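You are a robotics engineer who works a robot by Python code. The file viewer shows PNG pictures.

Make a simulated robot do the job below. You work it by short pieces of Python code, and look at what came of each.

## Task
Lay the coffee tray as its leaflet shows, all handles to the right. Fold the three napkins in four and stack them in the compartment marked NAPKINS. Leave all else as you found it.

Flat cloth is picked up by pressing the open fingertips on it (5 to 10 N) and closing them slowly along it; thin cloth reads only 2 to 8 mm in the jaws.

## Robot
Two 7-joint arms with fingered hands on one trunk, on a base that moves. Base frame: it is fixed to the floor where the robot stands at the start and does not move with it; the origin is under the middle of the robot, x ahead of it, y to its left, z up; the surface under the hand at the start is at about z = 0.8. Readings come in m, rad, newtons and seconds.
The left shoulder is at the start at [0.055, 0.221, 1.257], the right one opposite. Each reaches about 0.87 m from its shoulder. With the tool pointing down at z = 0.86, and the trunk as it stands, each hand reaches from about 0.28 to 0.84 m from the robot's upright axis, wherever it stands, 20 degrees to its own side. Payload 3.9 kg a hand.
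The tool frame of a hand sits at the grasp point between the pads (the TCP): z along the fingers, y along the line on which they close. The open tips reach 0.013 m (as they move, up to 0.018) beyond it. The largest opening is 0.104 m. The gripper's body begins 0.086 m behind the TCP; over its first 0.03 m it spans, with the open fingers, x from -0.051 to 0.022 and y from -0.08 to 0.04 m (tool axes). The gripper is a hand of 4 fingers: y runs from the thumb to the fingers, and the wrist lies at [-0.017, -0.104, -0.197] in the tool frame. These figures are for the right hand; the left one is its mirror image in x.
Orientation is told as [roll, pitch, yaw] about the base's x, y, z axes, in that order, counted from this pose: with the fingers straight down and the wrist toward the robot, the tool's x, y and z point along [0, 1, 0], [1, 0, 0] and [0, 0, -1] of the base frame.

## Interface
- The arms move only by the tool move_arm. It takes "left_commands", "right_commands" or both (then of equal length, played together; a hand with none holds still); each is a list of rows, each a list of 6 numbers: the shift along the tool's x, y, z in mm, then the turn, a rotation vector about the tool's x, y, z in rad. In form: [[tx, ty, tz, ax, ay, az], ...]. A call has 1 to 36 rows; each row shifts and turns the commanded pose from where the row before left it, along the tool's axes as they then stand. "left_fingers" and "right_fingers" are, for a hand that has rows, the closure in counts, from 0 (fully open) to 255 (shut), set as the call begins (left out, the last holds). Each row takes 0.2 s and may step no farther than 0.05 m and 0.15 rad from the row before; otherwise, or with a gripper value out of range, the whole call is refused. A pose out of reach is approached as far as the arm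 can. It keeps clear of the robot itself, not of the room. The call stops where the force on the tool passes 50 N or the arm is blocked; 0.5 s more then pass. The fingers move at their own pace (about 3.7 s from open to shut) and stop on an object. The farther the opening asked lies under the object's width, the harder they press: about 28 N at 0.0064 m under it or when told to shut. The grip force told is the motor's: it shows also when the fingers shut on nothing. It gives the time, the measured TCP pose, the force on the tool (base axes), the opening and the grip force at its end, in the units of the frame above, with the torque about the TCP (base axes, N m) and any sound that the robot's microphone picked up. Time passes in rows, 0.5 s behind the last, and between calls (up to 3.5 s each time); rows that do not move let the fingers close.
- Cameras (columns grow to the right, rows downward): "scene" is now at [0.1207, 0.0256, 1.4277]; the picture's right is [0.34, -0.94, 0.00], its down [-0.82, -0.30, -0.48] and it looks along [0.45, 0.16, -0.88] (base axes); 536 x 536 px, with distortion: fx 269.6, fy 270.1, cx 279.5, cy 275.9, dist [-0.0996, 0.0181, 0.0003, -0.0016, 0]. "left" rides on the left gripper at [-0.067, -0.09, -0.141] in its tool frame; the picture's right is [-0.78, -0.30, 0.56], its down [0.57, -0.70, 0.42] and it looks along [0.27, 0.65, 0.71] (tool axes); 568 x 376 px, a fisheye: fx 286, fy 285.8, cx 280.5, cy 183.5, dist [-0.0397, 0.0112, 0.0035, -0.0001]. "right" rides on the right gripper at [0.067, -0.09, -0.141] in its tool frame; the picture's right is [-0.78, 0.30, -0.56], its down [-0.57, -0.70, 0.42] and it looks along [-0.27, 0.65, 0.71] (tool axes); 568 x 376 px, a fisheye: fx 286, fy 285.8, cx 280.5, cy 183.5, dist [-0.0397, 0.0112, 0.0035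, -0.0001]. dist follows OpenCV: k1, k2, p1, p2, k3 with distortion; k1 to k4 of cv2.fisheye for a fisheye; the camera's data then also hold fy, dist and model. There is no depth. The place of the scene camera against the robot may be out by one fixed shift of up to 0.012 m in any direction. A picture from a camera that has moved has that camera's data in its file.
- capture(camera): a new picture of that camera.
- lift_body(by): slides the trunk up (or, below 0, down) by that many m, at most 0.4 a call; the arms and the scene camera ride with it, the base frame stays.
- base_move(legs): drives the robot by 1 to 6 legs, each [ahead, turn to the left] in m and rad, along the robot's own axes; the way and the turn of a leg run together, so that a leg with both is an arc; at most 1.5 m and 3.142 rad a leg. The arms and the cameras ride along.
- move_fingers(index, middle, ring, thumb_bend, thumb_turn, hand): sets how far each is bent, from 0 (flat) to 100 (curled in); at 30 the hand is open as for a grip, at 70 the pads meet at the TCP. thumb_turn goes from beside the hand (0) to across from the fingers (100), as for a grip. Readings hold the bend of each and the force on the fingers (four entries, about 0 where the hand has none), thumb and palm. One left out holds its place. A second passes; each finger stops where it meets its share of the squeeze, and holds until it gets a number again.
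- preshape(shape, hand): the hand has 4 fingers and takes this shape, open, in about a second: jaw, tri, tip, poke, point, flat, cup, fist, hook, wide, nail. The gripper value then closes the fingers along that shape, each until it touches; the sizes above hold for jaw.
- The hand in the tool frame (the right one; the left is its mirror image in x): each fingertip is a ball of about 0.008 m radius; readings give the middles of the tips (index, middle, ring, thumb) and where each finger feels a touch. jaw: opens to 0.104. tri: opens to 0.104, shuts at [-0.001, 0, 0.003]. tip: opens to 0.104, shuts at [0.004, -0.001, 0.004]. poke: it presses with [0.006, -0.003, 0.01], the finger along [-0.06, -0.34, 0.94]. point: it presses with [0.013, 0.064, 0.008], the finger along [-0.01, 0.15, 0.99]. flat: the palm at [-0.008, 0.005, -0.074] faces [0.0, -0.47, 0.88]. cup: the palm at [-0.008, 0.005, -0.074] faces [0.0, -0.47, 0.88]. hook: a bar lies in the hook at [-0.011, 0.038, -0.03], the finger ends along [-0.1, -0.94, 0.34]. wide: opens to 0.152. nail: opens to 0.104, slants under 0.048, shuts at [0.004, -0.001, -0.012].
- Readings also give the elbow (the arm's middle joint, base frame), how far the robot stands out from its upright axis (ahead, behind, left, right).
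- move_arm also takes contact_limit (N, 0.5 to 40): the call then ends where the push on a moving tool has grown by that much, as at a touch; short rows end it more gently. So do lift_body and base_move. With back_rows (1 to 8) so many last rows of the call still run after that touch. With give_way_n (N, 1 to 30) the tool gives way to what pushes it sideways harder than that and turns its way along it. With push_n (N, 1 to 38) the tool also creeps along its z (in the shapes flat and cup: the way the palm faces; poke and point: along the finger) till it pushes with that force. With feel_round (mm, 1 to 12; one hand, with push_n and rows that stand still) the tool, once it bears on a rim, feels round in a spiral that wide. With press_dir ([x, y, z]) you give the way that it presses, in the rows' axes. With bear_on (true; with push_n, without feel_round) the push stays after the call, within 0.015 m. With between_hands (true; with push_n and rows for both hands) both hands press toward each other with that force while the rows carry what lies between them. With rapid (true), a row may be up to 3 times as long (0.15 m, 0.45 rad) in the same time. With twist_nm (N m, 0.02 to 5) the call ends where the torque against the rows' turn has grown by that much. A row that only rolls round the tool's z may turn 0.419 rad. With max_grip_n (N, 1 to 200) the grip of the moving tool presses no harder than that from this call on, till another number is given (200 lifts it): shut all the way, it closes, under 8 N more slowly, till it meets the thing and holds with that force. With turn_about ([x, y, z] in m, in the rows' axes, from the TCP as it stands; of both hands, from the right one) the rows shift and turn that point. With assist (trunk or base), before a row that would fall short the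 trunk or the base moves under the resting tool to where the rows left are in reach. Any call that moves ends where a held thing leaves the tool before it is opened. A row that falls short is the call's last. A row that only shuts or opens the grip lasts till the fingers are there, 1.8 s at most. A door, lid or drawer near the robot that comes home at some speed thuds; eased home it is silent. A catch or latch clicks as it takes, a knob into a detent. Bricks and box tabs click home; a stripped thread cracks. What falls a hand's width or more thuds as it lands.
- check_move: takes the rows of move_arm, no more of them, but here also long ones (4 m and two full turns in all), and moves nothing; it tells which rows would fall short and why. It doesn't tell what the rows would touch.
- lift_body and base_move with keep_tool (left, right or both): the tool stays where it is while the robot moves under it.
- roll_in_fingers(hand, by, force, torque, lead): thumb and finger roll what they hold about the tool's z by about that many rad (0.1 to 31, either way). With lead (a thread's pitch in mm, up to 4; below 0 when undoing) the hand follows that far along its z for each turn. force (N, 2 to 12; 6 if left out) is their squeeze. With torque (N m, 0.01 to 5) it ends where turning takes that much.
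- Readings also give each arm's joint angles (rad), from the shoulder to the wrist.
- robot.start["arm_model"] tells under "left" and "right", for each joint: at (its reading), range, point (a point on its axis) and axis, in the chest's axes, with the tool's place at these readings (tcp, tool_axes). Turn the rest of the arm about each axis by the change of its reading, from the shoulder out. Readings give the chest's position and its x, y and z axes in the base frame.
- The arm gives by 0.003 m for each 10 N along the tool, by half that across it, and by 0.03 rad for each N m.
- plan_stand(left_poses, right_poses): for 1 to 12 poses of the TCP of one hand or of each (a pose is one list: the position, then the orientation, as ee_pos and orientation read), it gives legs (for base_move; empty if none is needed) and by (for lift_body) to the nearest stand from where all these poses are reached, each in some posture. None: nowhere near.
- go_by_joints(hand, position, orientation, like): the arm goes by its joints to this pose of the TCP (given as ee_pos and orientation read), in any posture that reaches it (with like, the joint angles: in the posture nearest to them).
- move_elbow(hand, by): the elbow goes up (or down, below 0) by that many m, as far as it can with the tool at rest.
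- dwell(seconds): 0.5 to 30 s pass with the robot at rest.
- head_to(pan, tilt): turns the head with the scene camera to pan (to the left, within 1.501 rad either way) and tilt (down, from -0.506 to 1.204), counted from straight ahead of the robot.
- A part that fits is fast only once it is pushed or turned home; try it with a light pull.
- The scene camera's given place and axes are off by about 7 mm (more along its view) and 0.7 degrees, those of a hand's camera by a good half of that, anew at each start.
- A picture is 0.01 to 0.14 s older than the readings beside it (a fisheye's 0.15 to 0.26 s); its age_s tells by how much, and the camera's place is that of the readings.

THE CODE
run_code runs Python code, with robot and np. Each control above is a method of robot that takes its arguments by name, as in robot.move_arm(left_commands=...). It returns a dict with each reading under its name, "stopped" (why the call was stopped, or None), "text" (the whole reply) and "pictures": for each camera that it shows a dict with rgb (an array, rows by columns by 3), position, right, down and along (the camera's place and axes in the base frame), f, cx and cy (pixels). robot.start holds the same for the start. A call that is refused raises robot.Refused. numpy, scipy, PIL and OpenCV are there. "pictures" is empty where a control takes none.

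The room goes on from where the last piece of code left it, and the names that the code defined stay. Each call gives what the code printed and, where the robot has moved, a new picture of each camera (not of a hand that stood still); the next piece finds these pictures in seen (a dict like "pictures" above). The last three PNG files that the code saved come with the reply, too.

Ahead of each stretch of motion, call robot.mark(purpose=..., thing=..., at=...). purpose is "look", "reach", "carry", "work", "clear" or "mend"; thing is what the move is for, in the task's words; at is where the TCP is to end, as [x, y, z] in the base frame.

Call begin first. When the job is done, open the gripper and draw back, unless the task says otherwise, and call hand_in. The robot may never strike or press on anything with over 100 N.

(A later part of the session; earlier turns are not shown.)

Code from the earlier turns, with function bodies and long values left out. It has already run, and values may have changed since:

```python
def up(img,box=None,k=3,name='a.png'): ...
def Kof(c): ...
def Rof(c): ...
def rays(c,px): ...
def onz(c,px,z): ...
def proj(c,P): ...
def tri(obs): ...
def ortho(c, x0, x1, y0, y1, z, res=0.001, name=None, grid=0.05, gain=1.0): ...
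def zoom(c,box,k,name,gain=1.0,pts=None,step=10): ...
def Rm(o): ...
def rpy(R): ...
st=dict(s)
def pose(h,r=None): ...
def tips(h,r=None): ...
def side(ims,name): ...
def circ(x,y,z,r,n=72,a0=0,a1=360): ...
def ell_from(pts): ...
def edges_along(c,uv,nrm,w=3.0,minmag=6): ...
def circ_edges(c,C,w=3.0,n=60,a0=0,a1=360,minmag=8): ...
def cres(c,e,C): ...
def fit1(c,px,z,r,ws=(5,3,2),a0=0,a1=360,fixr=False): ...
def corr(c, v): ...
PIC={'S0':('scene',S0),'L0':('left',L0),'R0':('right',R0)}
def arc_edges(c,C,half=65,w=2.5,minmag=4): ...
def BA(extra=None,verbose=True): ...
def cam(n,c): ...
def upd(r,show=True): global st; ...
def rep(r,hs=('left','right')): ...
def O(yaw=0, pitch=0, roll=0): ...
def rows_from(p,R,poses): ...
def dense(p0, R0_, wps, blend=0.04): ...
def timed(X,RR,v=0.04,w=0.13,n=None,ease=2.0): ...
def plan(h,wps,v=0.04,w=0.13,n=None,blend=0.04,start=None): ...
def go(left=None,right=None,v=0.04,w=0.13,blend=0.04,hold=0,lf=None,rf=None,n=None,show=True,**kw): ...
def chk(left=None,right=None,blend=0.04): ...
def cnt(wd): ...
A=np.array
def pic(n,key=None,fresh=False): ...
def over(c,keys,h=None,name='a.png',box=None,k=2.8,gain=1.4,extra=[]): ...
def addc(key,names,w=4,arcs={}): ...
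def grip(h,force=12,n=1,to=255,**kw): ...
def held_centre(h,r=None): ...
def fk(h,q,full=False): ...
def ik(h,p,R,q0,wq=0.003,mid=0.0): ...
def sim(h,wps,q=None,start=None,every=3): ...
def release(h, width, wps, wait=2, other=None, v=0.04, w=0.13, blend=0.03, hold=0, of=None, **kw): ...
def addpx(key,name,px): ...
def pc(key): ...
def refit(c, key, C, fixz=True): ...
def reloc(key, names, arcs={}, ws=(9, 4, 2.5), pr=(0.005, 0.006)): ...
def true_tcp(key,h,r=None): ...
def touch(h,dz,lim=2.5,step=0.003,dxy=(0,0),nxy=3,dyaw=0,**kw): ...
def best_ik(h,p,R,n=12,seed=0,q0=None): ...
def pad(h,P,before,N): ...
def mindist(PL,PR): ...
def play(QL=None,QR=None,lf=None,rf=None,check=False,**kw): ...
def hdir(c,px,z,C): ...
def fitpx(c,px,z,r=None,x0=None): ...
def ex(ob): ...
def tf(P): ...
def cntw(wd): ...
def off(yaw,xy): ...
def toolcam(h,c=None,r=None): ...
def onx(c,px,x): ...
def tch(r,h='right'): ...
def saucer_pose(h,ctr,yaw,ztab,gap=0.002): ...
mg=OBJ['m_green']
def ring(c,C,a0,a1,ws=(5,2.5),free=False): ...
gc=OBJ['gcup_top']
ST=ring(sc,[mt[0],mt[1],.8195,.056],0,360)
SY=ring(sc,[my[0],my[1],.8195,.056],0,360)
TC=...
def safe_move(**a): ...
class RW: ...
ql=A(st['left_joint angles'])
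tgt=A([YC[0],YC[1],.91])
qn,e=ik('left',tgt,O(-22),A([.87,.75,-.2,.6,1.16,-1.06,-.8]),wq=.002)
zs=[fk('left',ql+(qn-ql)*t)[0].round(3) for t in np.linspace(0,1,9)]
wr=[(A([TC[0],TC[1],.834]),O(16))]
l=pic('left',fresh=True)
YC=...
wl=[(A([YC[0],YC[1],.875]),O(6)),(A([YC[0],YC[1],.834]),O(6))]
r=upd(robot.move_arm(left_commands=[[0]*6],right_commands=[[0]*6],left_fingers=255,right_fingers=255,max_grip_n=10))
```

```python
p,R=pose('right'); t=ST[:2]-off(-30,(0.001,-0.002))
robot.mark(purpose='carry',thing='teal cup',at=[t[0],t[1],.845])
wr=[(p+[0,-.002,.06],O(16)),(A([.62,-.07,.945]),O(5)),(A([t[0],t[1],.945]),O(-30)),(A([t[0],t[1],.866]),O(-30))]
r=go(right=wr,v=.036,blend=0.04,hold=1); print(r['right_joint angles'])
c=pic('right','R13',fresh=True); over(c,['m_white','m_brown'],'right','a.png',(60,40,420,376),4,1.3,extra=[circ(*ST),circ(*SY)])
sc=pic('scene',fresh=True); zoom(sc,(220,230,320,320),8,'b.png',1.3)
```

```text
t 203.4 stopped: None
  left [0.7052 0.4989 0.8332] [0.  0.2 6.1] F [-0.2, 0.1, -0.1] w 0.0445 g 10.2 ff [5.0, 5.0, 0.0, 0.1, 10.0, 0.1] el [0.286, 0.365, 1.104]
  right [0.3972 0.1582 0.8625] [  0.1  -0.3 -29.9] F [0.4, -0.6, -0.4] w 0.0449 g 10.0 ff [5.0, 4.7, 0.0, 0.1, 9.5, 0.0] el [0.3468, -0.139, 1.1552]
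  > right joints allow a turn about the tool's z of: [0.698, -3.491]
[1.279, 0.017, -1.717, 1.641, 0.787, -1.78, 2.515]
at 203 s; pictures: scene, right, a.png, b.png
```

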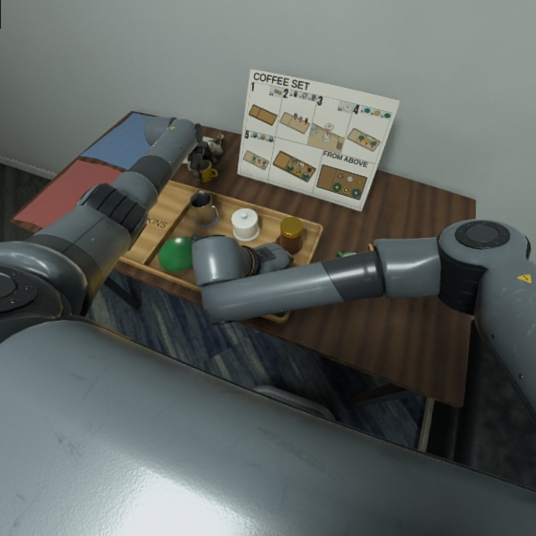

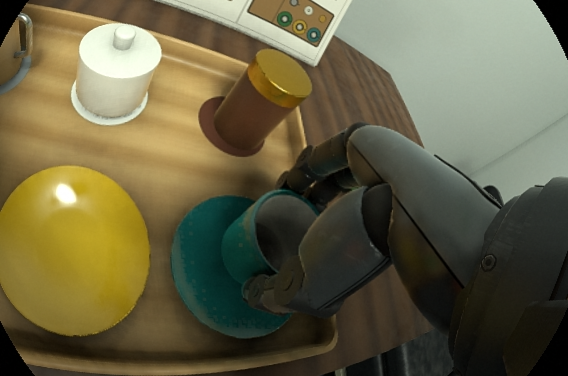

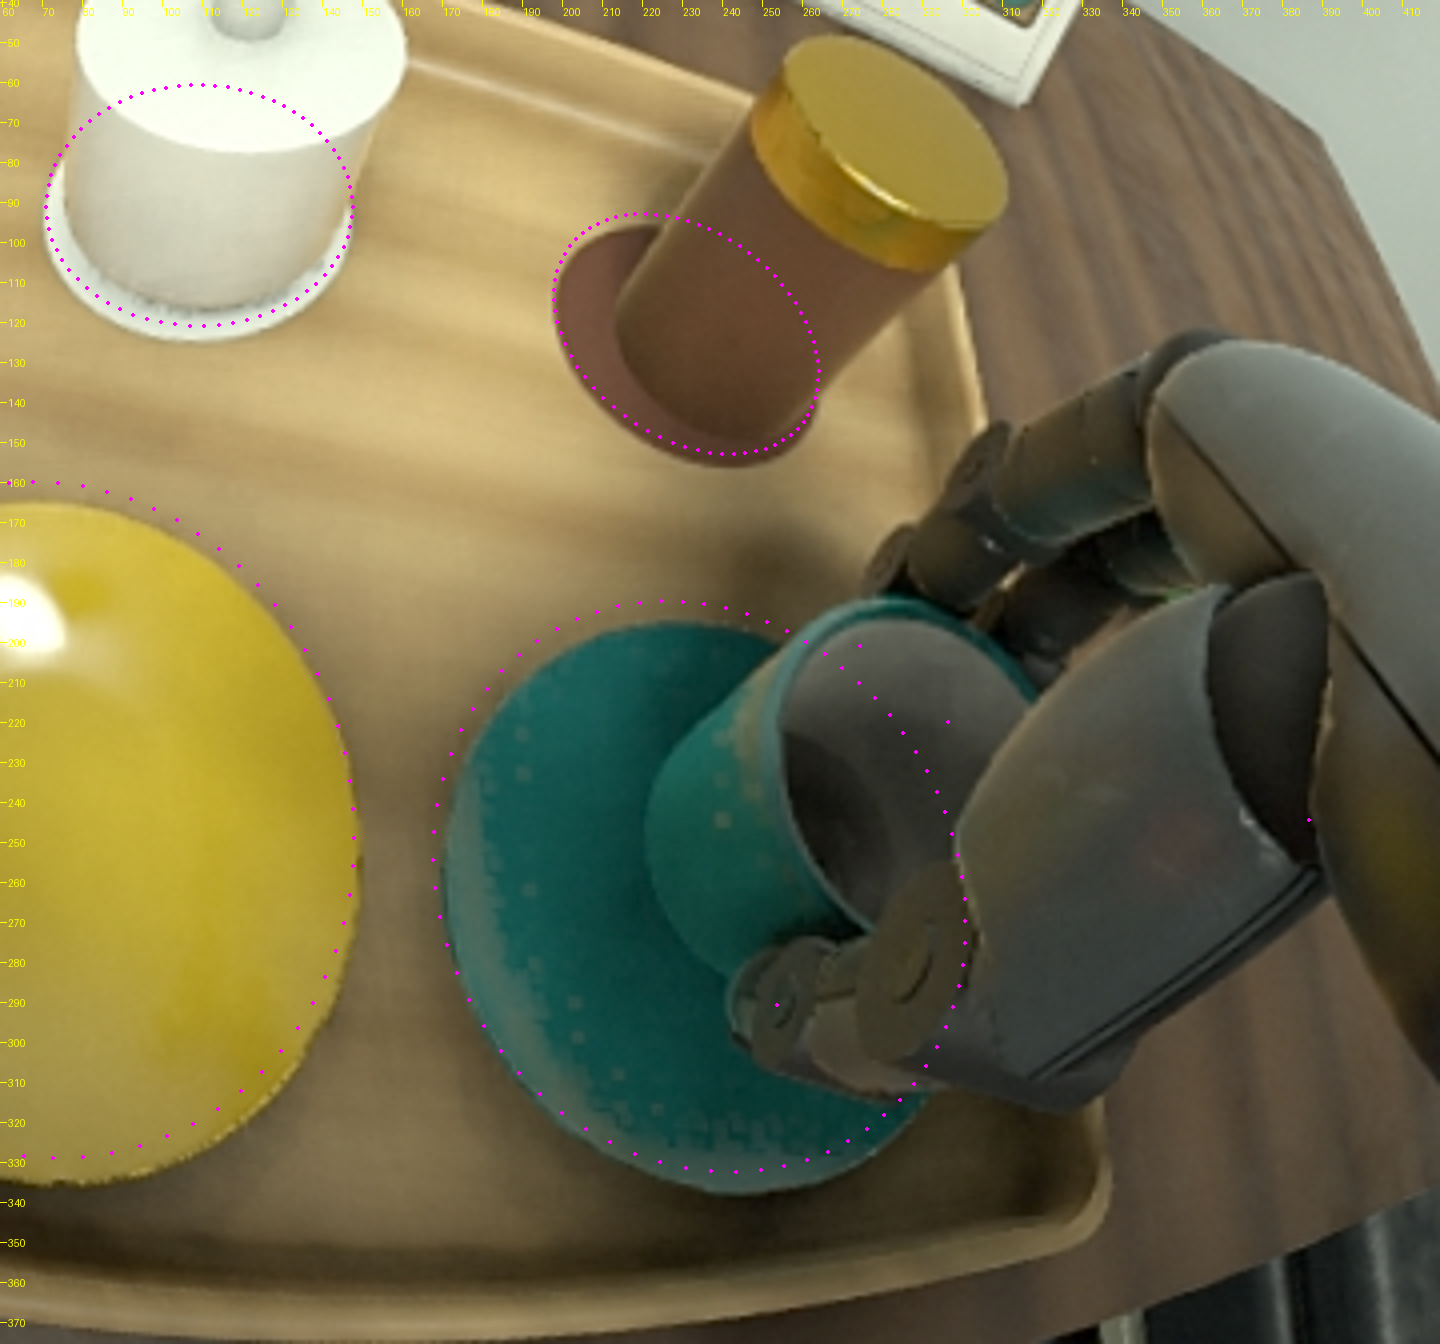

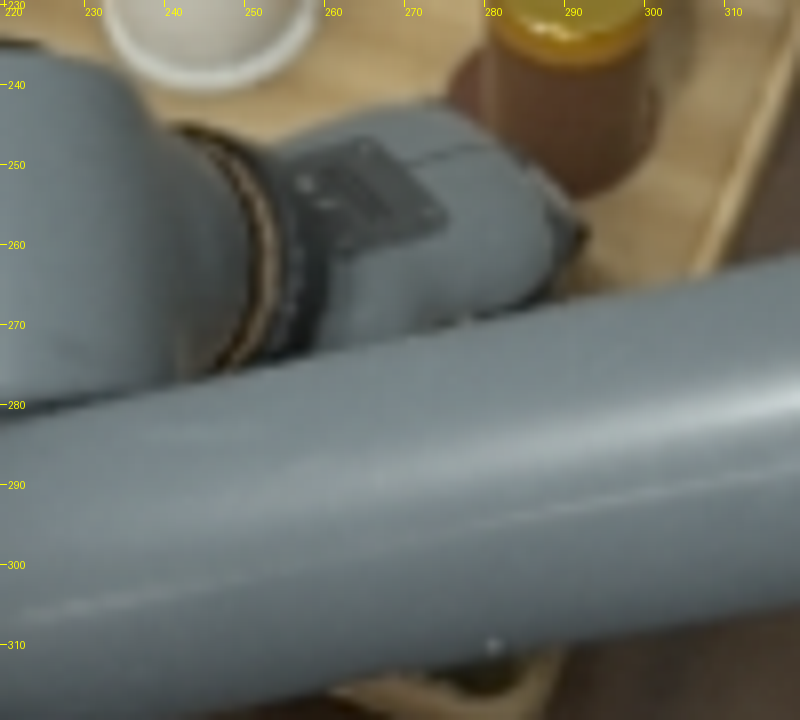

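```python
p,R=pose('right')
Sx=fitpx(c,[(252,199),(232,194.5),(208,198),(188,211),(175,232),(170,257),(175,285),(190,311),(213,330),(240,338),(265,334),(284,322)],.8195)[0]
rim=[(250.3,224),(253,208),(263,195),(277,189),(292,189.7),(307,198),(318,211),(252,240),(259,256),(269,268)]
zr=p[2]+.0187; Cx=fitpx(c,rim,zr)[0]; print(Sx,Cx,p)
print('jar',fitpx(c,[(213,121),(215,131),(222,141),(233,148),(245,149.5),(256,146)],.8053,.0265),fitpx(c,[(215,95.7),(204,101),(197.5,114),(201,131),(214,146),(232,155),(249,155),(261,148)],.8053))
d=Sx[:2]-Cx[:2]; print(d)
r=touch('right',0.03,2.0,0.003,np.clip(d,-.008,.008))
```

```text
[0.393  0.1589 0.0562] [0.3981 0.1578 0.0286] [0.3972 0.1582 0.8625]
jar (array([0.5312, 0.1476, 0.0265]), 0.0008) (array([0.5347, 0.1527, 0.0379]), 0.0005)
[-0.0052  0.0011]
t 205.3 stopped: stopped in row 7 (right hand): the force on the tool changed by as much as was asked; the commanded pose now lies on the row's line, as far along as the tool got
  left [0.7052 0.4989 0.8333] [0.  0.2 6.1] F [0.0, -0.1, -0.2] w 0.0445 g 10.5 ff [4.9, 5.0, 0.0, 0.0, 9.9, 0.1] el [0.286, 0.365, 1.104]
  right [0.3925 0.159  0.8473] [  0.1  -0.2 -29.9] F [-0.3, -0.3, -0.5] w 0.0449 g 10.7 ff [4.8, 5.0, 0.0, 0.1, 9.7, 0.0] el [0.3419, -0.1359, 1.1469]
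  > right joints allow a turn about the tool's z of: [0.698, -3.491]
  > stopped in row 7 (right hand): the force on the tool changed by as much as was asked; the commanded pose now lies on the row's line, as far along as the tool got
at 205 s; pictures: scene, right
```

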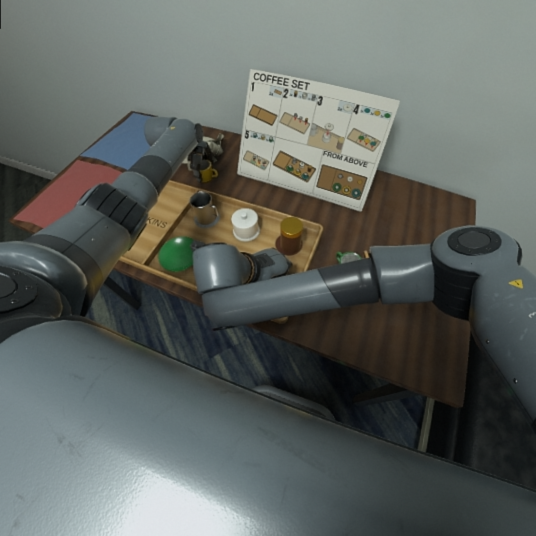

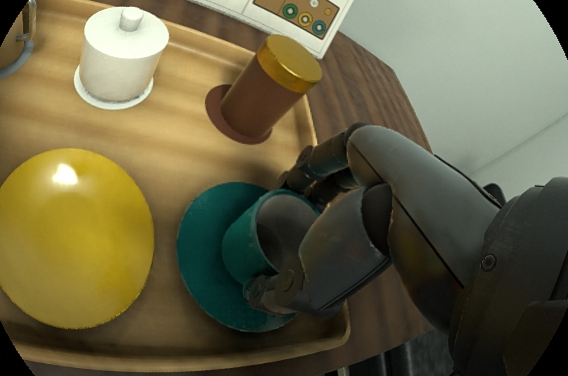

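```python
l=pic('left',fresh=True); pl,Rl=pose('left')
Yc=fitpx(l,[(243,193),(254,184),(268,180),(283,181.5),(296,189),(304.5,202),(306.5,220),(303,238),(294,254),(284,264)],.8526)[0]; print(Yc,[hdir(l,(341,196),z,Yc) for z in(.840,.844,.848)])
p,R=pose('right'); t=SY[:2]-off(6,(0.001,-0.003))
wr=[(p+[0,0,.09],R),(A([.42,-.05,.98]),O(-5)),(A([.44,-.34,1.0]),O(15))]
wl=[(A([pl[0],pl[1],.95]),O(6)),(A([t[0],t[1],.95]),O(6)),(A([t[0],t[1],.867]),O(6))]
PR=plan('right',wr); PL=plan('left',wl,v=.036); N=max(4+len(PR),8+len(PL))+1
QR=pad('right',PR,4,N); QL=pad('left',PL,8,N); md=mindist(QL,QR); print(N,md); assert md.min()>.2
robot.mark(purpose='carry',thing='yellow cup',at=[t[0],t[1],.846])
r=play(QL,QR,rf=cnt(.078)); print(r['left_joint angles'],r['right_joint angles'])
l=pic('left','L10',fresh=True); over(l,[],'left','a.png',(200,60,568,376),4,1.3,extra=[circ(*ST),circ(*SY)])
```

```text
[0.7078 0.4993 0.0289] [(-90.1, 0.0456), (-93.2, 0.0465), (-96.1, 0.0475)]
26 [0.18 0.18 0.18 0.18 0.18 0.17 0.18 0.22 0.27 0.33 0.39 0.45 0.52 0.56 0.59 0.61 0.62 0.63 0.65 0.66 0.64 0.63 0.63 0.63 0.63 0.63]
Traceback (most recent call last):
  File "code89", line 8, in <module>
    QR=pad('right',PR,4,N); QL=pad('left',PL,8,N); md=mindist(QL,QR); print(N,md); assert md.min()>.2
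                                                                                          ^^^^^^^^^^^
AssertionError
at 205 s; pictures: none, as the robot has not moved
```

```python
wl=[(A([pl[0],pl[1],.95]),O(6)),(A([t[0],t[1],.95]),O(7)),(A([t[0],t[1],.867]),O(7))]
PL=plan('left',wl,v=.036); QL=pad('left',PL,8,N)
robot.mark(purpose='carry',thing='yellow cup',at=[t[0],t[1],.846])
r=play(QL,QR,rf=cnt(.078)); print(r['left_joint angles'],r['right_joint angles'])
l=pic('left','L10',fresh=True); over(l,[],'left','a.png',(200,60,568,376),4,1.3,extra=[circ(*ST),circ(*SY)])
```

```text
t 212.7 stopped: None
  left [0.4017 0.2852 0.8666] [0.2 0.2 7. ] F [0.3, -0.1, -0.6] w 0.045 g 10.1 ff [4.6, 5.6, 0.0, 0.0, 10.1, 0.0] el [-0.038, 0.3758, 1.0259]
  right [ 0.4392 -0.3395  1.0018] [-0.1  0.  14.9] F [0.0, -0.5, 0.5] w 0.0792 g 0.1 ff [0.0, 0.0, 0.1, 0.0, 0.0, 0.0] el [0.0822, -0.3131, 0.975]
  > left joints allow a turn about the tool's z of: [4.363, -1.571]
  > right joints allow a turn about the tool's z of: [1.745, -3.665]
[-0.464, 0.604, -0.257, 2.354, 0.059, -1.162, 0.634] [-0.054, 0.286, 0.293, 2.402, 0.578, -1.754, -0.171]
at 213 s; pictures: scene, right, left, a.png
```

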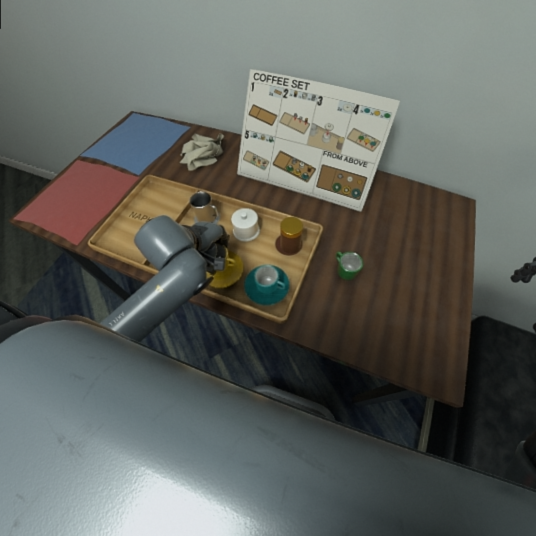

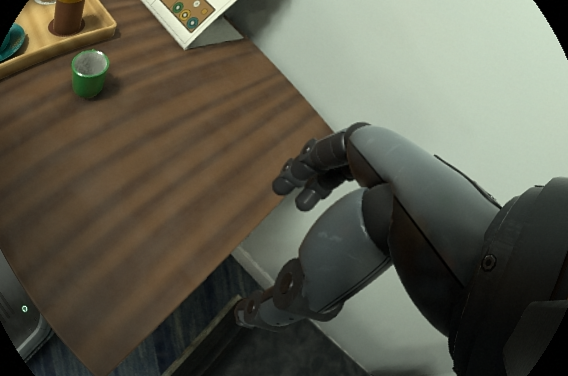

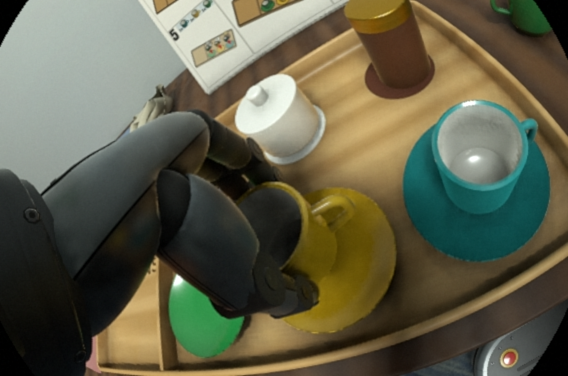

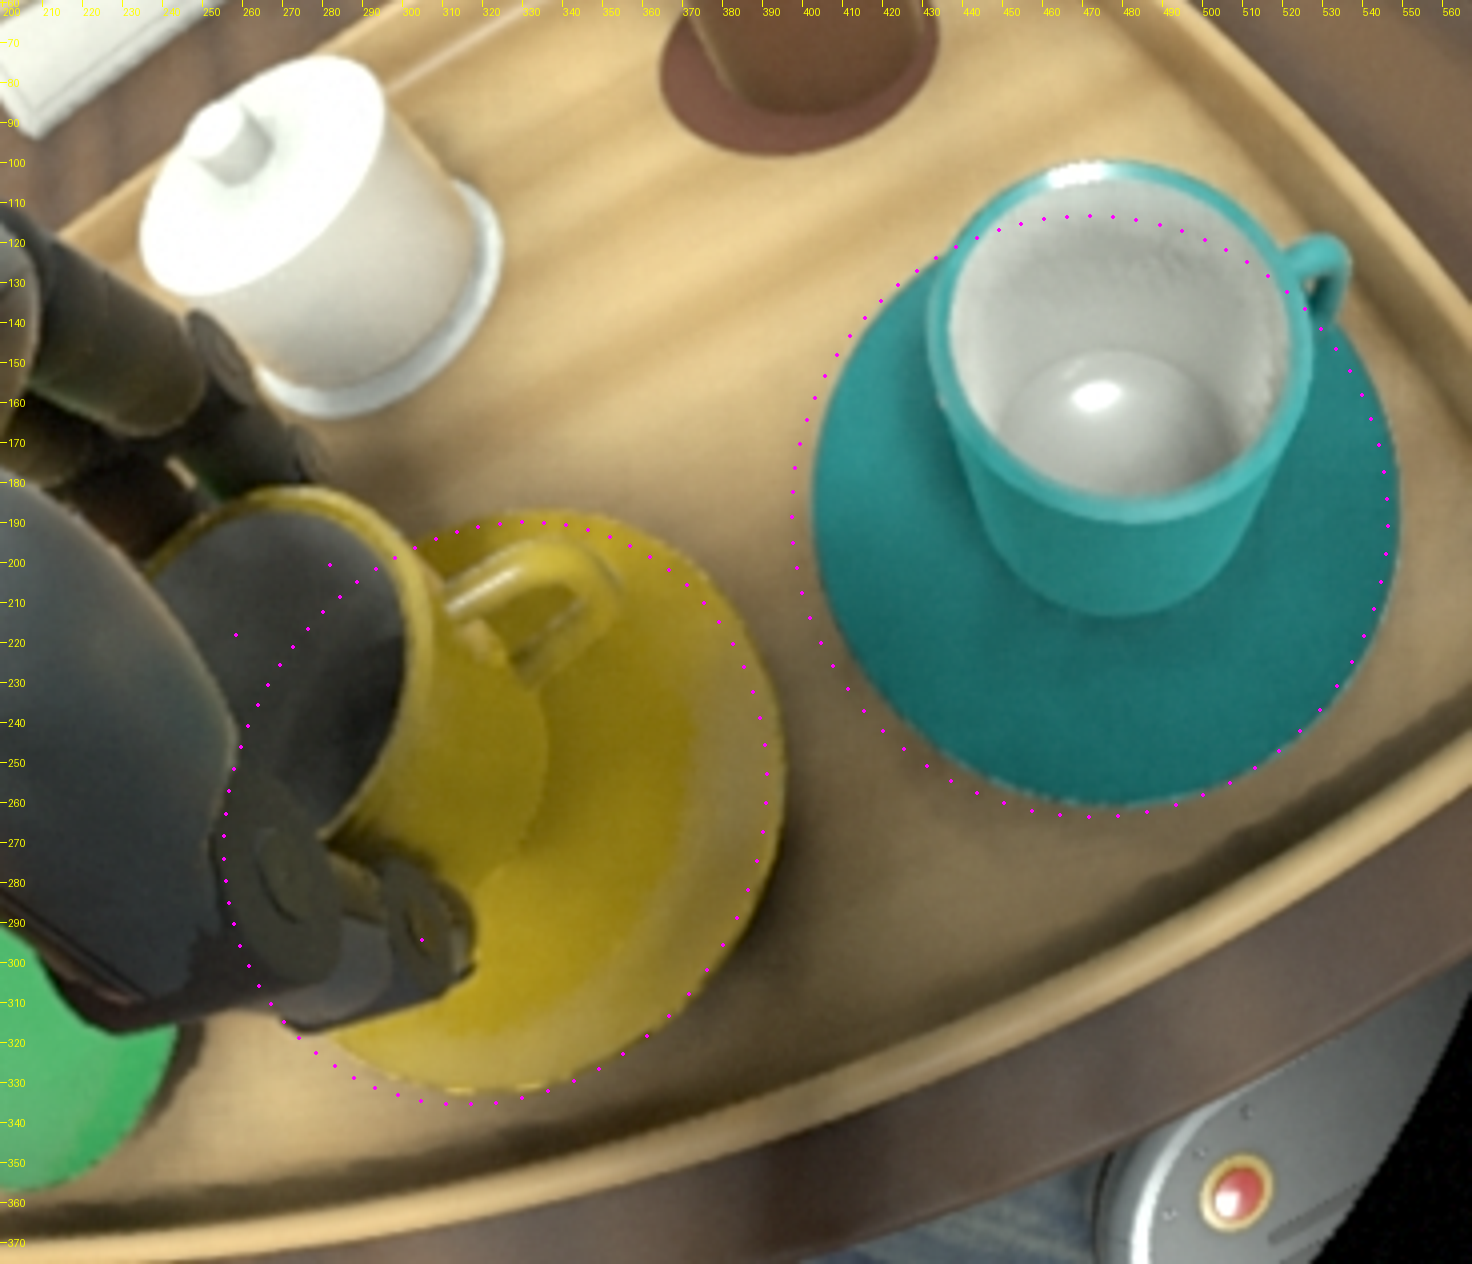

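```python
p,R=pose('left')
Sx=fitpx(l,[(305,193.5),(322,187.5),(340,187),(360,193),(378,207),(390,227),(395.5,252),(392,280),(379,304),(358,323),(333,332),(308,332),(287,322)],.8195)[0]
Cx=fitpx(l,[(241,196),(254,185),(268,181),(283,182),(296,189),(305,202),(307.7,220),(304,238),(295,254),(284,265)],p[2]+.0194)[0]; print(Sx,Cx,[hdir(l,(341,197),p[2]+z,Cx) for z in(.007,.011)])
Tx=fitpx(l,[(431,140),(436,121),(451,106),(473,99),(497,102),(516,117),(527,140),(524,165),(509,183),(486,190),(461,185),(441,167)],.8635)[0]; print('teal cup',Tx,[hdir(l,(531,122),z,Tx) for z in(.851,.855)],ring(l,ST,90,270))
d=Sx[:2]-Cx[:2]; print(d)
r=touch('left',0.032,2.0,0.003,np.clip(d,-.008,.008))
sc=pic('scene',fresh=True); SG=ring(cam('scene',PIC['S1'][1]),[mg[0],mg[1],.8195,.056],0,360) if False else A([mg[0],mg[1],.8195,.056])
p,R=pose('left')
wl=[(p+[0,0,.09],R),(A([gc[0],gc[1],.95]),O(4)),(A([gc[0],gc[1],.834]),O(4))]
q=sim('left',wl,every=6)
wl=[(A([gc[0],gc[1],.95]),O(4)),(A([.42,.2,.95]),O(-70)),(A([mg[0],mg[1],.95]),O(-146)),(A([mg[0],mg[1],.846]),O(-146))]; q=sim('left',wl,q,every=3)
```

```text
[0.4004 0.2827 0.0561] [0.4041 0.2855 0.0289] [(-89.4, 0.0451), (-92.5, 0.046)]
teal cup [0.3975 0.1556 0.0295] [(-93.8, 0.0432), (-96.6, 0.0408)] [0.3971 0.157  0.8195 0.056 ]
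[-0.0038 -0.0027]
t 215.3 stopped: stopped in row 10 (left hand): the force on the tool changed by as much as was asked; the commanded pose now lies on the row's line, as far along as the tool got
  left [0.3987 0.283  0.8428] [0.1 0.2 7. ] F [0.3, 0.2, 0.2] w 0.045 g 10.5 ff [4.8, 5.9, 0.0, 0.1, 10.1, 0.0] el [-0.0439, 0.3689, 1.025]
  right [ 0.439  -0.3394  1.0018] [-0.1  0.  14.9] F [-0.1, -0.6, 0.4] w 0.0792 g 0.1 ff [0.0, 0.0, 0.1, 0.0, 0.0, 0.0] el [0.0822, -0.3131, 0.975]
  > left joints allow a turn about the tool's z of: [4.363, -1.571]
  > stopped in row 10 (left hand): the force on the tool changed by as much as was asked; the commanded pose now lies on the row's line, as far along as the tool got
0 [0.399 0.283 0.853] [0. 0. 7.] [-0.48  0.59 -0.28  2.33  0.03 -1.12  0.64] 0.0 [-0.04  0.37  1.03]
6 [0.451 0.138 0.941] [0. 0. 6.] [-0.05  0.27 -0.56  2.31 -0.21 -1.61  0.66] 0.0 [0.08 0.28 0.97]
12 [ 0.508 -0.019  0.872] [0. 0. 4.] [ 0.29  0.14 -0.87  1.77 -0.24 -1.5   1.03] 0.0 [0.18 0.24 0.98]
14 [ 0.508 -0.019  0.834] [0. 0. 4.] [ 0.3   0.19 -0.93  1.7  -0.22 -1.41  1.12] 0.0 [0.18 0.25 0.98]
0 [ 0.508 -0.019  0.844] [-0. -0.  4.] [ 0.32  0.21 -0.94  1.72 -0.2  -1.43  1.12] 0.0 [0.18 0.25 0.98]
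3 [ 0.504 -0.011  0.944] [0. 0. 2.] [ 0.42  0.23 -0.87  1.95 -0.08 -1.68  1.03] 0.0 [0.21 0.26 1.  ]
6 [0.48 0.05 0.95] [  0.   0. -19.] [ 0.3   0.53 -0.76  2.23  0.22 -1.49  0.7 ] 0.0 [0.18 0.35 1.01]
9 [0.454 0.114 0.95 ] [  0.   0. -41.] [ 0.15  0.81 -0.53  2.37  0.65 -1.27  0.26] 0.0001 [0.14 0.42 1.05]
12 [0.429 0.178 0.95 ] [  0.   0. -63.] [ 0.01  1.02 -0.26  2.37  1.2  -1.18 -0.29] 0.0001 [0.1  0.47 1.09]
15 [0.417 0.24  0.95 ] [  0.   0. -84.] [ 0.    1.17 -0.12  2.22  1.66 -1.28 -0.86] 0.0 [0.1  0.49 1.14]
18 [0.412 0.301 0.95 ] [   0.    0. -106.] [ 0.12  1.31 -0.19  2.02  1.93 -1.46 -1.35] 0.0 [0.12 0.5  1.18]
21 [0.407 0.362 0.95 ] [   0.    0. -128.] [ 0.32  1.43 -0.42  1.85  2.05 -1.65 -1.8 ] 0.0 [0.14 0.5  1.21]
24 [0.402 0.413 0.923] [   0.    0. -146.] [ 0.53  1.46 -0.74  1.73  2.   -1.72 -2.19] 0.0001 [0.17 0.5  1.23]
27 [0.402 0.414 0.846] [   0.    0. -146.] [ 0.59  1.36 -0.96  1.6   1.93 -1.59 -2.28] 0.0 [0.19 0.49 1.2 ]
at 215 s; pictures: scene, left
```

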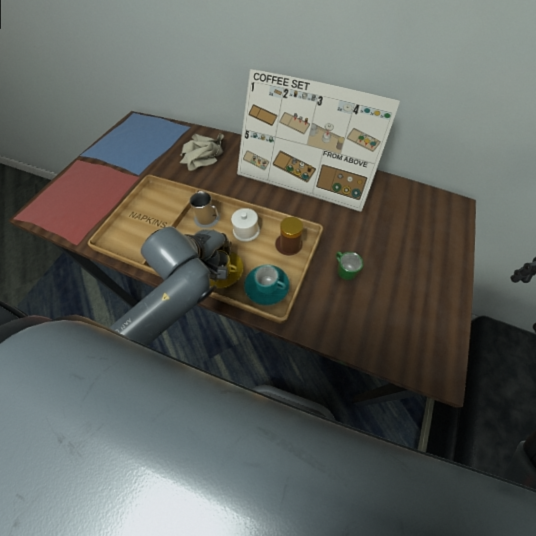

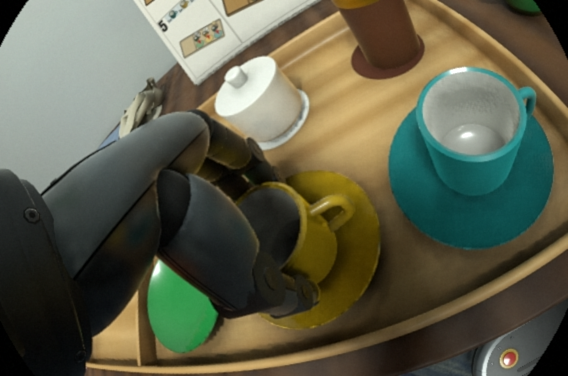

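```python
p,R=pose('left')
robot.mark(purpose='reach',thing='green cup',at=[gc[0],gc[1],.834])
wl=[(p+[0,0,.095],R),(A([gc[0],gc[1],.945]),O(2)),(A([gc[0],gc[1],.885]),O(2))]
r=release('left',.08,wl,wait=4,hold=1); print(r['left_joint angles'])
l=pic('left','L11',fresh=True); over(l,['gcup_top'],'left','b.png',(180,130,430,376),4,1.5)
```

```text
t 220.3 stopped: None
  left [ 0.5075 -0.0195  0.8847] [ 0.  -0.1  2. ] F [0.1, 0.0, 0.3] w 0.0813 g 0.1 ff [0.0, 0.0, 0.0, 0.0, 0.0, 0.0] el [0.1999, 0.2611, 0.9909]
  right [ 0.4392 -0.3396  1.0018] [-0.1  0.  14.9] F [0.0, -0.2, 0.3] w 0.0792 g 0.1 ff [0.1, 0.0, 0.1, 0.0, 0.0, 0.0] el [0.082, -0.313, 0.974]
  > left joints allow a turn about the tool's z of: [4.363, -0.873]
[0.377, 0.241, -0.932, 1.829, -0.127, -1.527, 1.089]
at 220 s; pictures: scene, left, b.png
```

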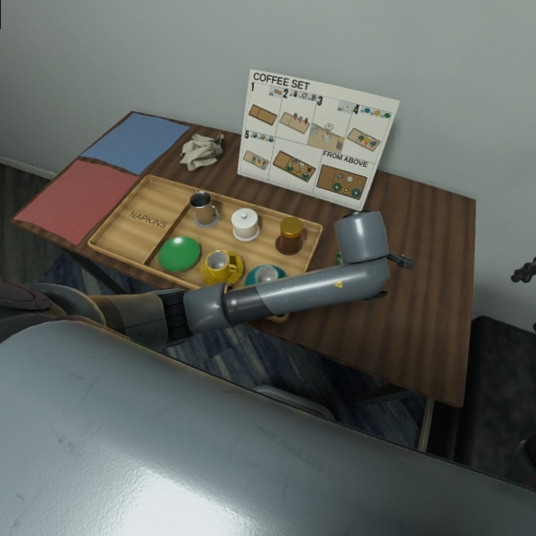

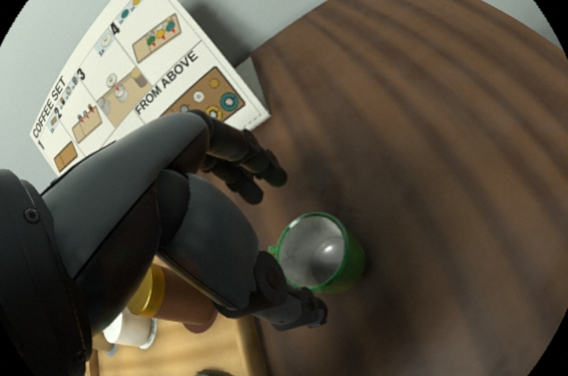

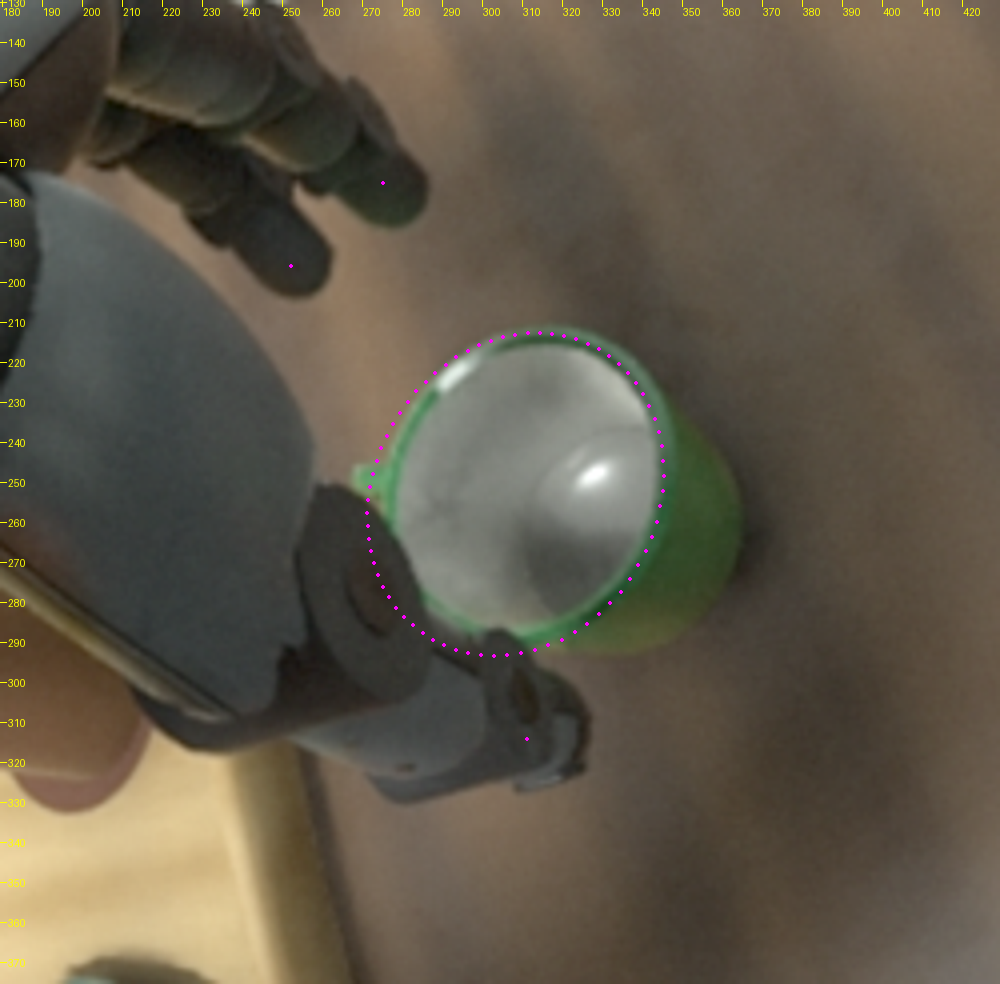

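```python
GC=fitpx(l,[(274.5,254),(277,238),(286,224),(299,214.5),(315,210.3),(331,214),(343,225),(348.5,243),(346,262),(338,278),(326,289),(312,292)],.8526,.0292)[0]; print(GC,hdir(l,(270,249),.843,GC))
r=go(left=[(A([GC[0],GC[1],.834]),O(2))],v=0.02)
assert not r['stopped']
r=grip('left',10); print(held_centre('left')); assert .04<r['left_grip_width']<.052
p,R=pose('left'); t=mg[:2]-off(-147.6,(0.001,-0.002))
wl=[(A([p[0],p[1],.95]),O(0)),(A([.43,.2,.955]),O(-72)),(A([t[0],t[1],.95]),O(-147.6)),(A([t[0],t[1],.868]),O(-147.6))]
robot.mark(purpose='carry',thing='green cup',at=[t[0],t[1],.845])
r=go(left=wl,v=.038,w=.135,hold=1); print(r['left_joint angles'])
l=pic('left','L12',fresh=True); over(l,[],'left','a.png',(150,60,500,376),4,1.3,extra=[circ(mg[0],mg[1],.8195,.056)])
sc=pic('scene',fresh=True); zoom(sc,(140,210,240,300),8,'b.png',1.3)
```

```text
[ 0.5077 -0.0217  0.0292] (56.3, 0.0411)
t 221.6 stopped: None
  left [ 0.5071 -0.0218  0.8344] [-0.1  0.   2. ] F [-0.5, 0.2, 0.0] w 0.0813 g 0.0 ff [0.0, 0.0, 0.1, 0.0, 0.0, 0.0] el [0.188, 0.261, 0.9859]
  right [ 0.4392 -0.3395  1.0018] [-0.1  0.  14.9] F [0.0, -0.1, 0.3] w 0.0792 g 0.0 ff [0.0, 0.0, 0.0, 0.0, 0.1, 0.0] el [0.082, -0.313, 0.974]
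  > left joints allow a turn about the tool's z of: [4.189, -0.698]
t 223.9 stopped: None
  left [ 0.5073 -0.022   0.8347] [-0.1 -0.1  2. ] F [-0.3, -0.3, 0.2] w 0.0449 g 10.1 ff [4.9, 5.3, 0.0, 0.0, 10.0, 0.0] el [0.188, 0.261, 0.9859]
  right [ 0.4391 -0.3396  1.0018] [-0.1  0.  14.9] F [-0.1, 0.0, 0.3] w 0.0792 g 0.0 ff [0.1, 0.0, 0.1, 0.0, 0.0, 0.1] el [0.082, -0.313, 0.974]
  > left joints allow a turn about the tool's z of: [4.189, -0.698]
[[-0.0088, 0.0271, 0.004], [0.0105, 0.0277, 0.0044], [0.0301, -0.0077, -0.0602], [-0.0003, -0.0372, 0.0029]]
(array([ 0.0018, -0.0042]), np.float64(0.025062579877281353))
t 229.7 stopped: None
  left [0.4006 0.4144 0.8677] [   0.    -0.1 -147.7] F [-0.3, 0.0, -0.7] w 0.0442 g 10.0 ff [4.7, 5.5, 0.0, 0.0, 10.1, 0.0] el [0.164, 0.4891, 1.1719]
  right [ 0.4392 -0.3393  1.0019] [-0.1  0.  14.9] F [0.3, -0.4, 0.4] w 0.0792 g 0.1 ff [0.0, 0.1, 0.0, 0.0, 0.1, 0.1] el [0.082, -0.313, 0.974]
  > left joints allow a turn about the tool's z of: [1.047, -1.92]
[0.37, 1.279, -0.602, 1.646, 1.801, -1.77, -2.236]
at 230 s; pictures: scene, left, a.png, b.png
```

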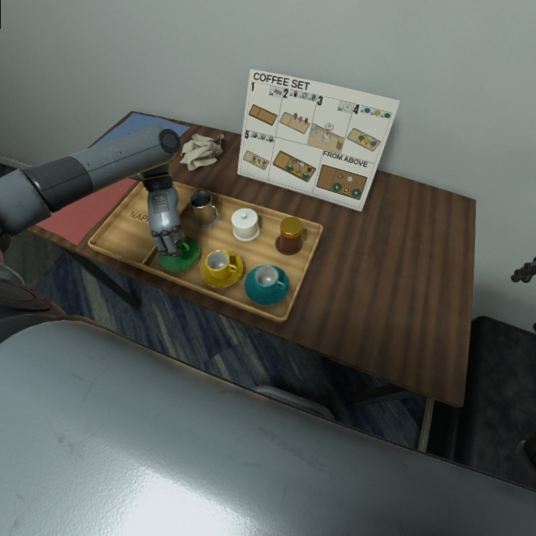

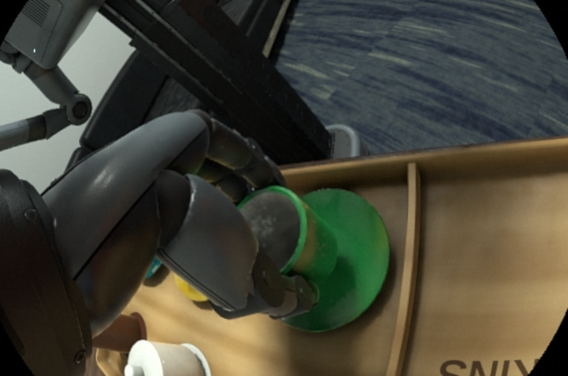

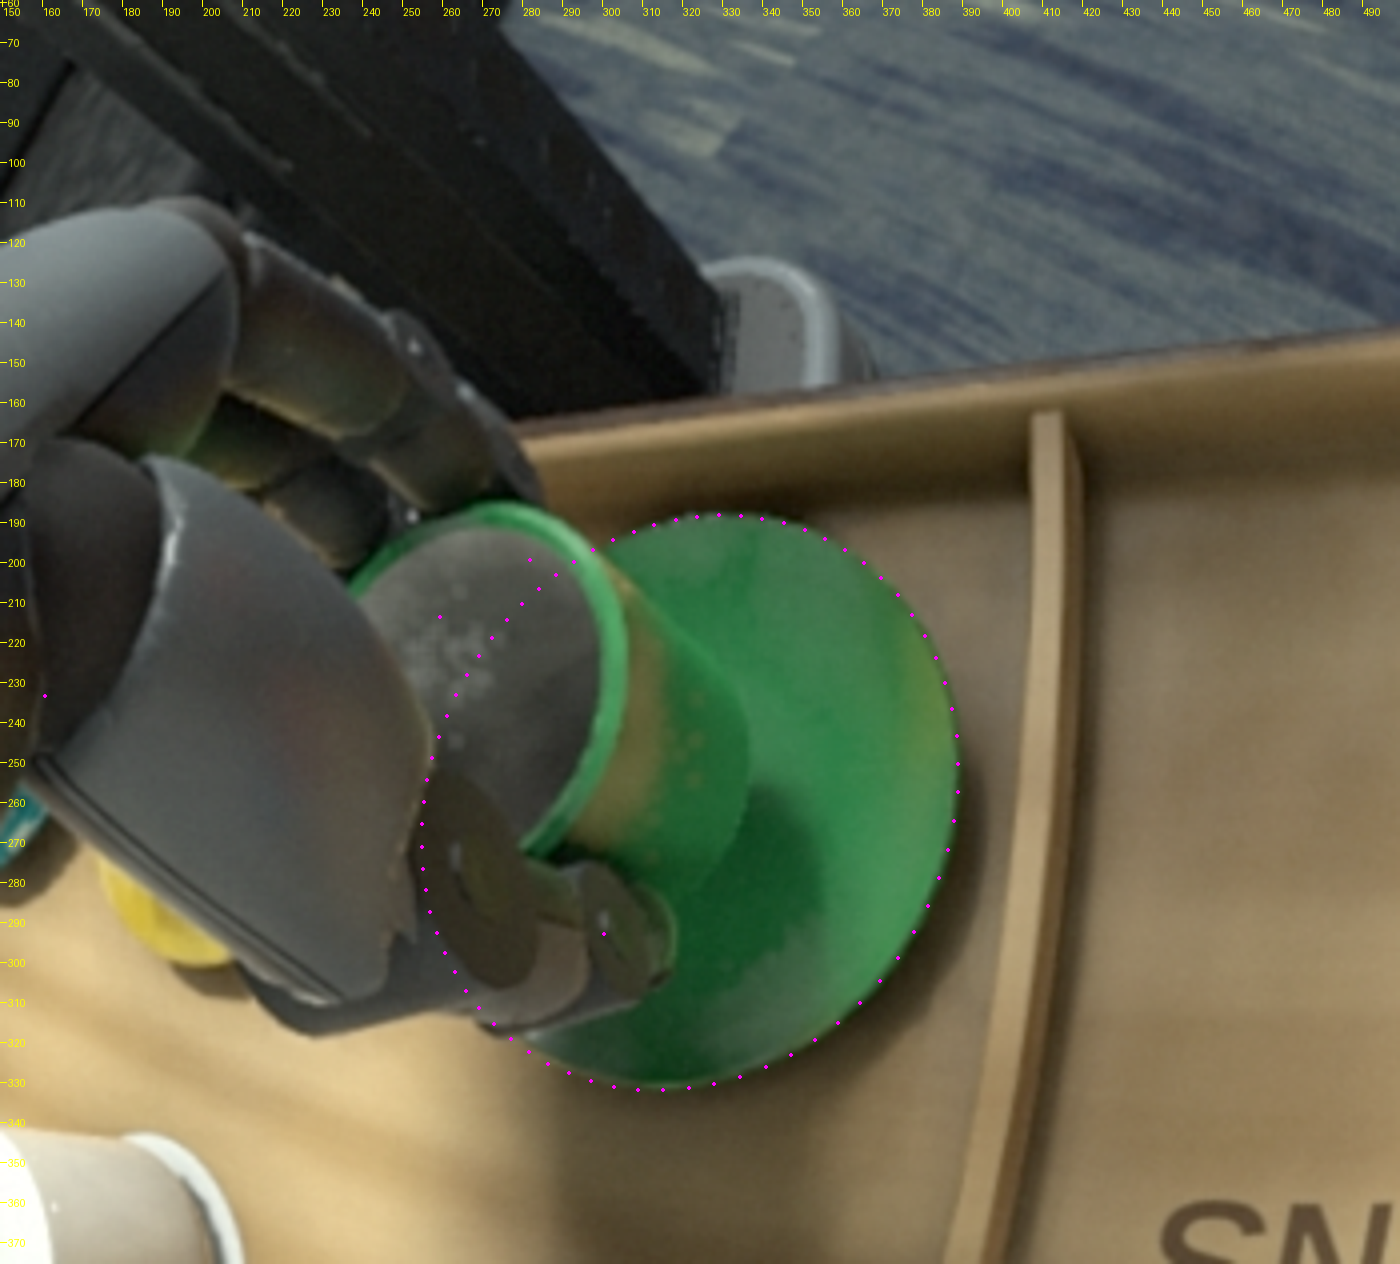

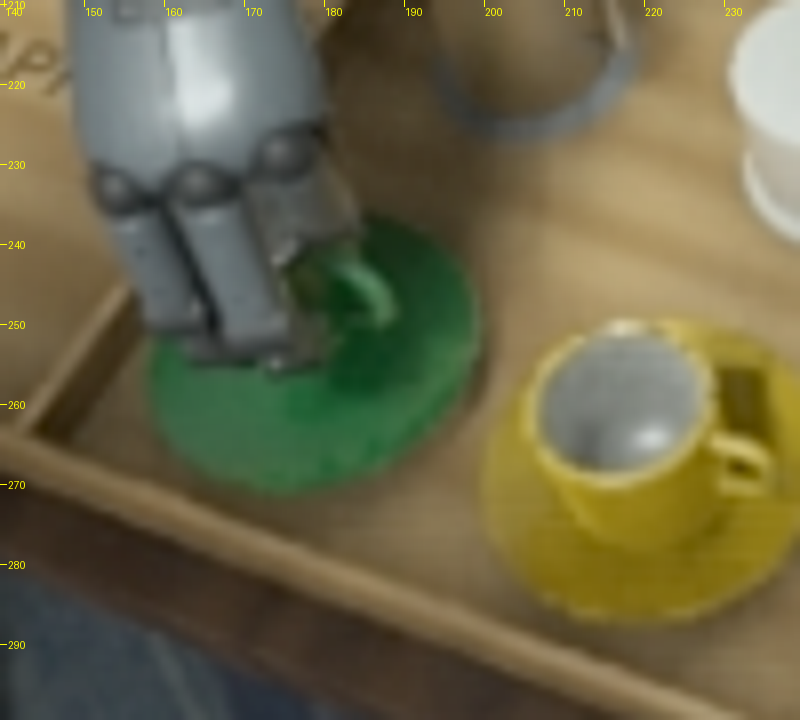

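```python
p,R=pose('left')
Sx=ring(l,[mg[0],mg[1],.8195,.056],-10,190,ws=(3,2.5))
Cx=fitpx(l,[(238,204),(248,194),(260,187.5),(274,184.5),(288,188),(299,198),(305.5,213),(306.5,231),(302,249),(293,263),(284,272)],p[2]+.018)[0]; d=Sx[:2]-Cx[:2]; print(Sx,Cx,d)
print('handle',[hdir(sc,(186.5,247),p[2]+z,Cx) for z in(.004,.009)])
r=touch('left',0.032,2.0,0.003,np.clip(d,-.008,.008))
print(st['stands out'],st['robot x, y, heading'])
```

```text
[0.4017 0.4137 0.8195 0.056 ] [0.4034 0.4138 0.0293] [-0.0017 -0.    ]
handle [(-95.0, 0.0438), (-97.7, 0.0472)]
t 232.2 stopped: stopped in row 10 (left hand): the force on the tool changed by as much as was asked; the commanded pose now lies on the row's line, as far along as the tool got
  left [0.3991 0.414  0.8438] [   0.     0.  -147.7] F [-0.4, -0.1, -0.4] w 0.0445 g 9.3 ff [4.9, 5.6, 0.0, 0.0, 10.2, 0.1] el [0.1661, 0.4841, 1.1601]
  right [ 0.4392 -0.3393  1.0018] [-0.1  0.  14.9] F [0.1, -0.2, 0.5] w 0.0792 g 0.0 ff [0.0, 0.1, 0.0, 0.0, 0.0, 0.0] el [0.082, -0.313, 0.974]
  > left joints allow a turn about the tool's z of: [1.047, -1.92]
  > stopped in row 10 (left hand): the force on the tool changed by as much as was asked; the commanded pose now lies on the row's line, as far along as the tool got
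[0.55, 0.24, 0.55, 0.42] [-0.0034, -0.0006, -0.002]
at 232 s; pictures: scene, left
```

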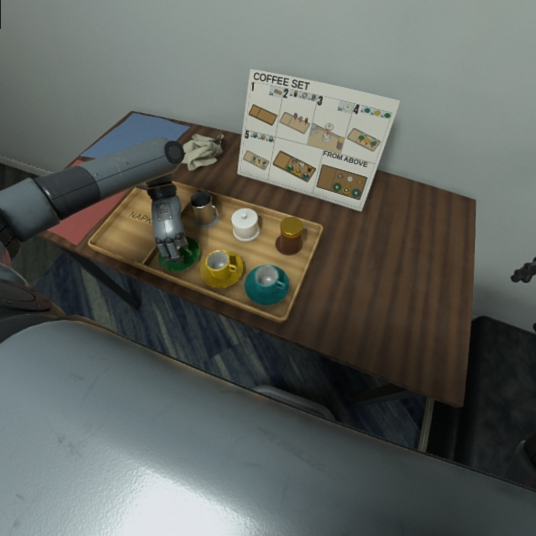

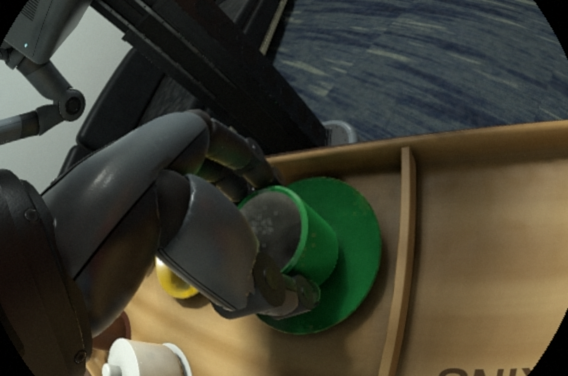

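```python
p,R=pose('left')
robot.mark(purpose='clear',thing='green cup',at=[.42,.42,1.02])
wl=[(p+[0,0,.075],R),(A([.42,.42,1.02]),O(-25))]
r=release('left',.078,wl,wait=4,hold=1); print(r['left_joint angles'],r['stands out'])
sc=pic('scene','S2',fresh=True)
zoom(sc,(150,180,340,330),7,'a.png',1.2)
ortho(sc,0.28,0.68,0.05,0.52,0.852,0.0005,'b.png',gain=1.2)
print('leg foot',onz(sc,[(137,307)],0.0),onz(sc,[(355,398)],0.0),'base front',[onz(sc,[(290,392)],z) for z in(.2,.3)])
```

```text
t 238.6 stopped: None
  left [0.4198 0.4198 1.0204] [ -0.1  -0.2 -25.1] F [-0.2, -0.2, 0.1] w 0.0795 g 0.0 ff [0.1, 0.0, 0.0, 0.0, 0.0, 0.1] el [0.0728, 0.4369, 1.4482]
  right [ 0.4391 -0.3394  1.0019] [-0.1  0.  14.9] F [-0.2, -0.2, 0.0] w 0.0792 g 0.0 ff [0.0, 0.0, 0.0, 0.0, 0.0, 0.0] el [0.082, -0.313, 0.974]
  > left joints allow a turn about the tool's z of: [3.142, -0.175]
[0.197, 2.37, -0.656, 2.197, 2.773, -0.323, -0.862] [0.52, 0.24, 0.53, 0.42]
leg foot [[0.3728 0.996  0.    ]] [[ 0.3316 -0.2876  0.    ]] base front [array([[0.2354, 0.0231, 0.2   ]]), array([[0.2265, 0.0233, 0.3   ]])]
at 239 s; pictures: scene, left, a.png, b.png
```

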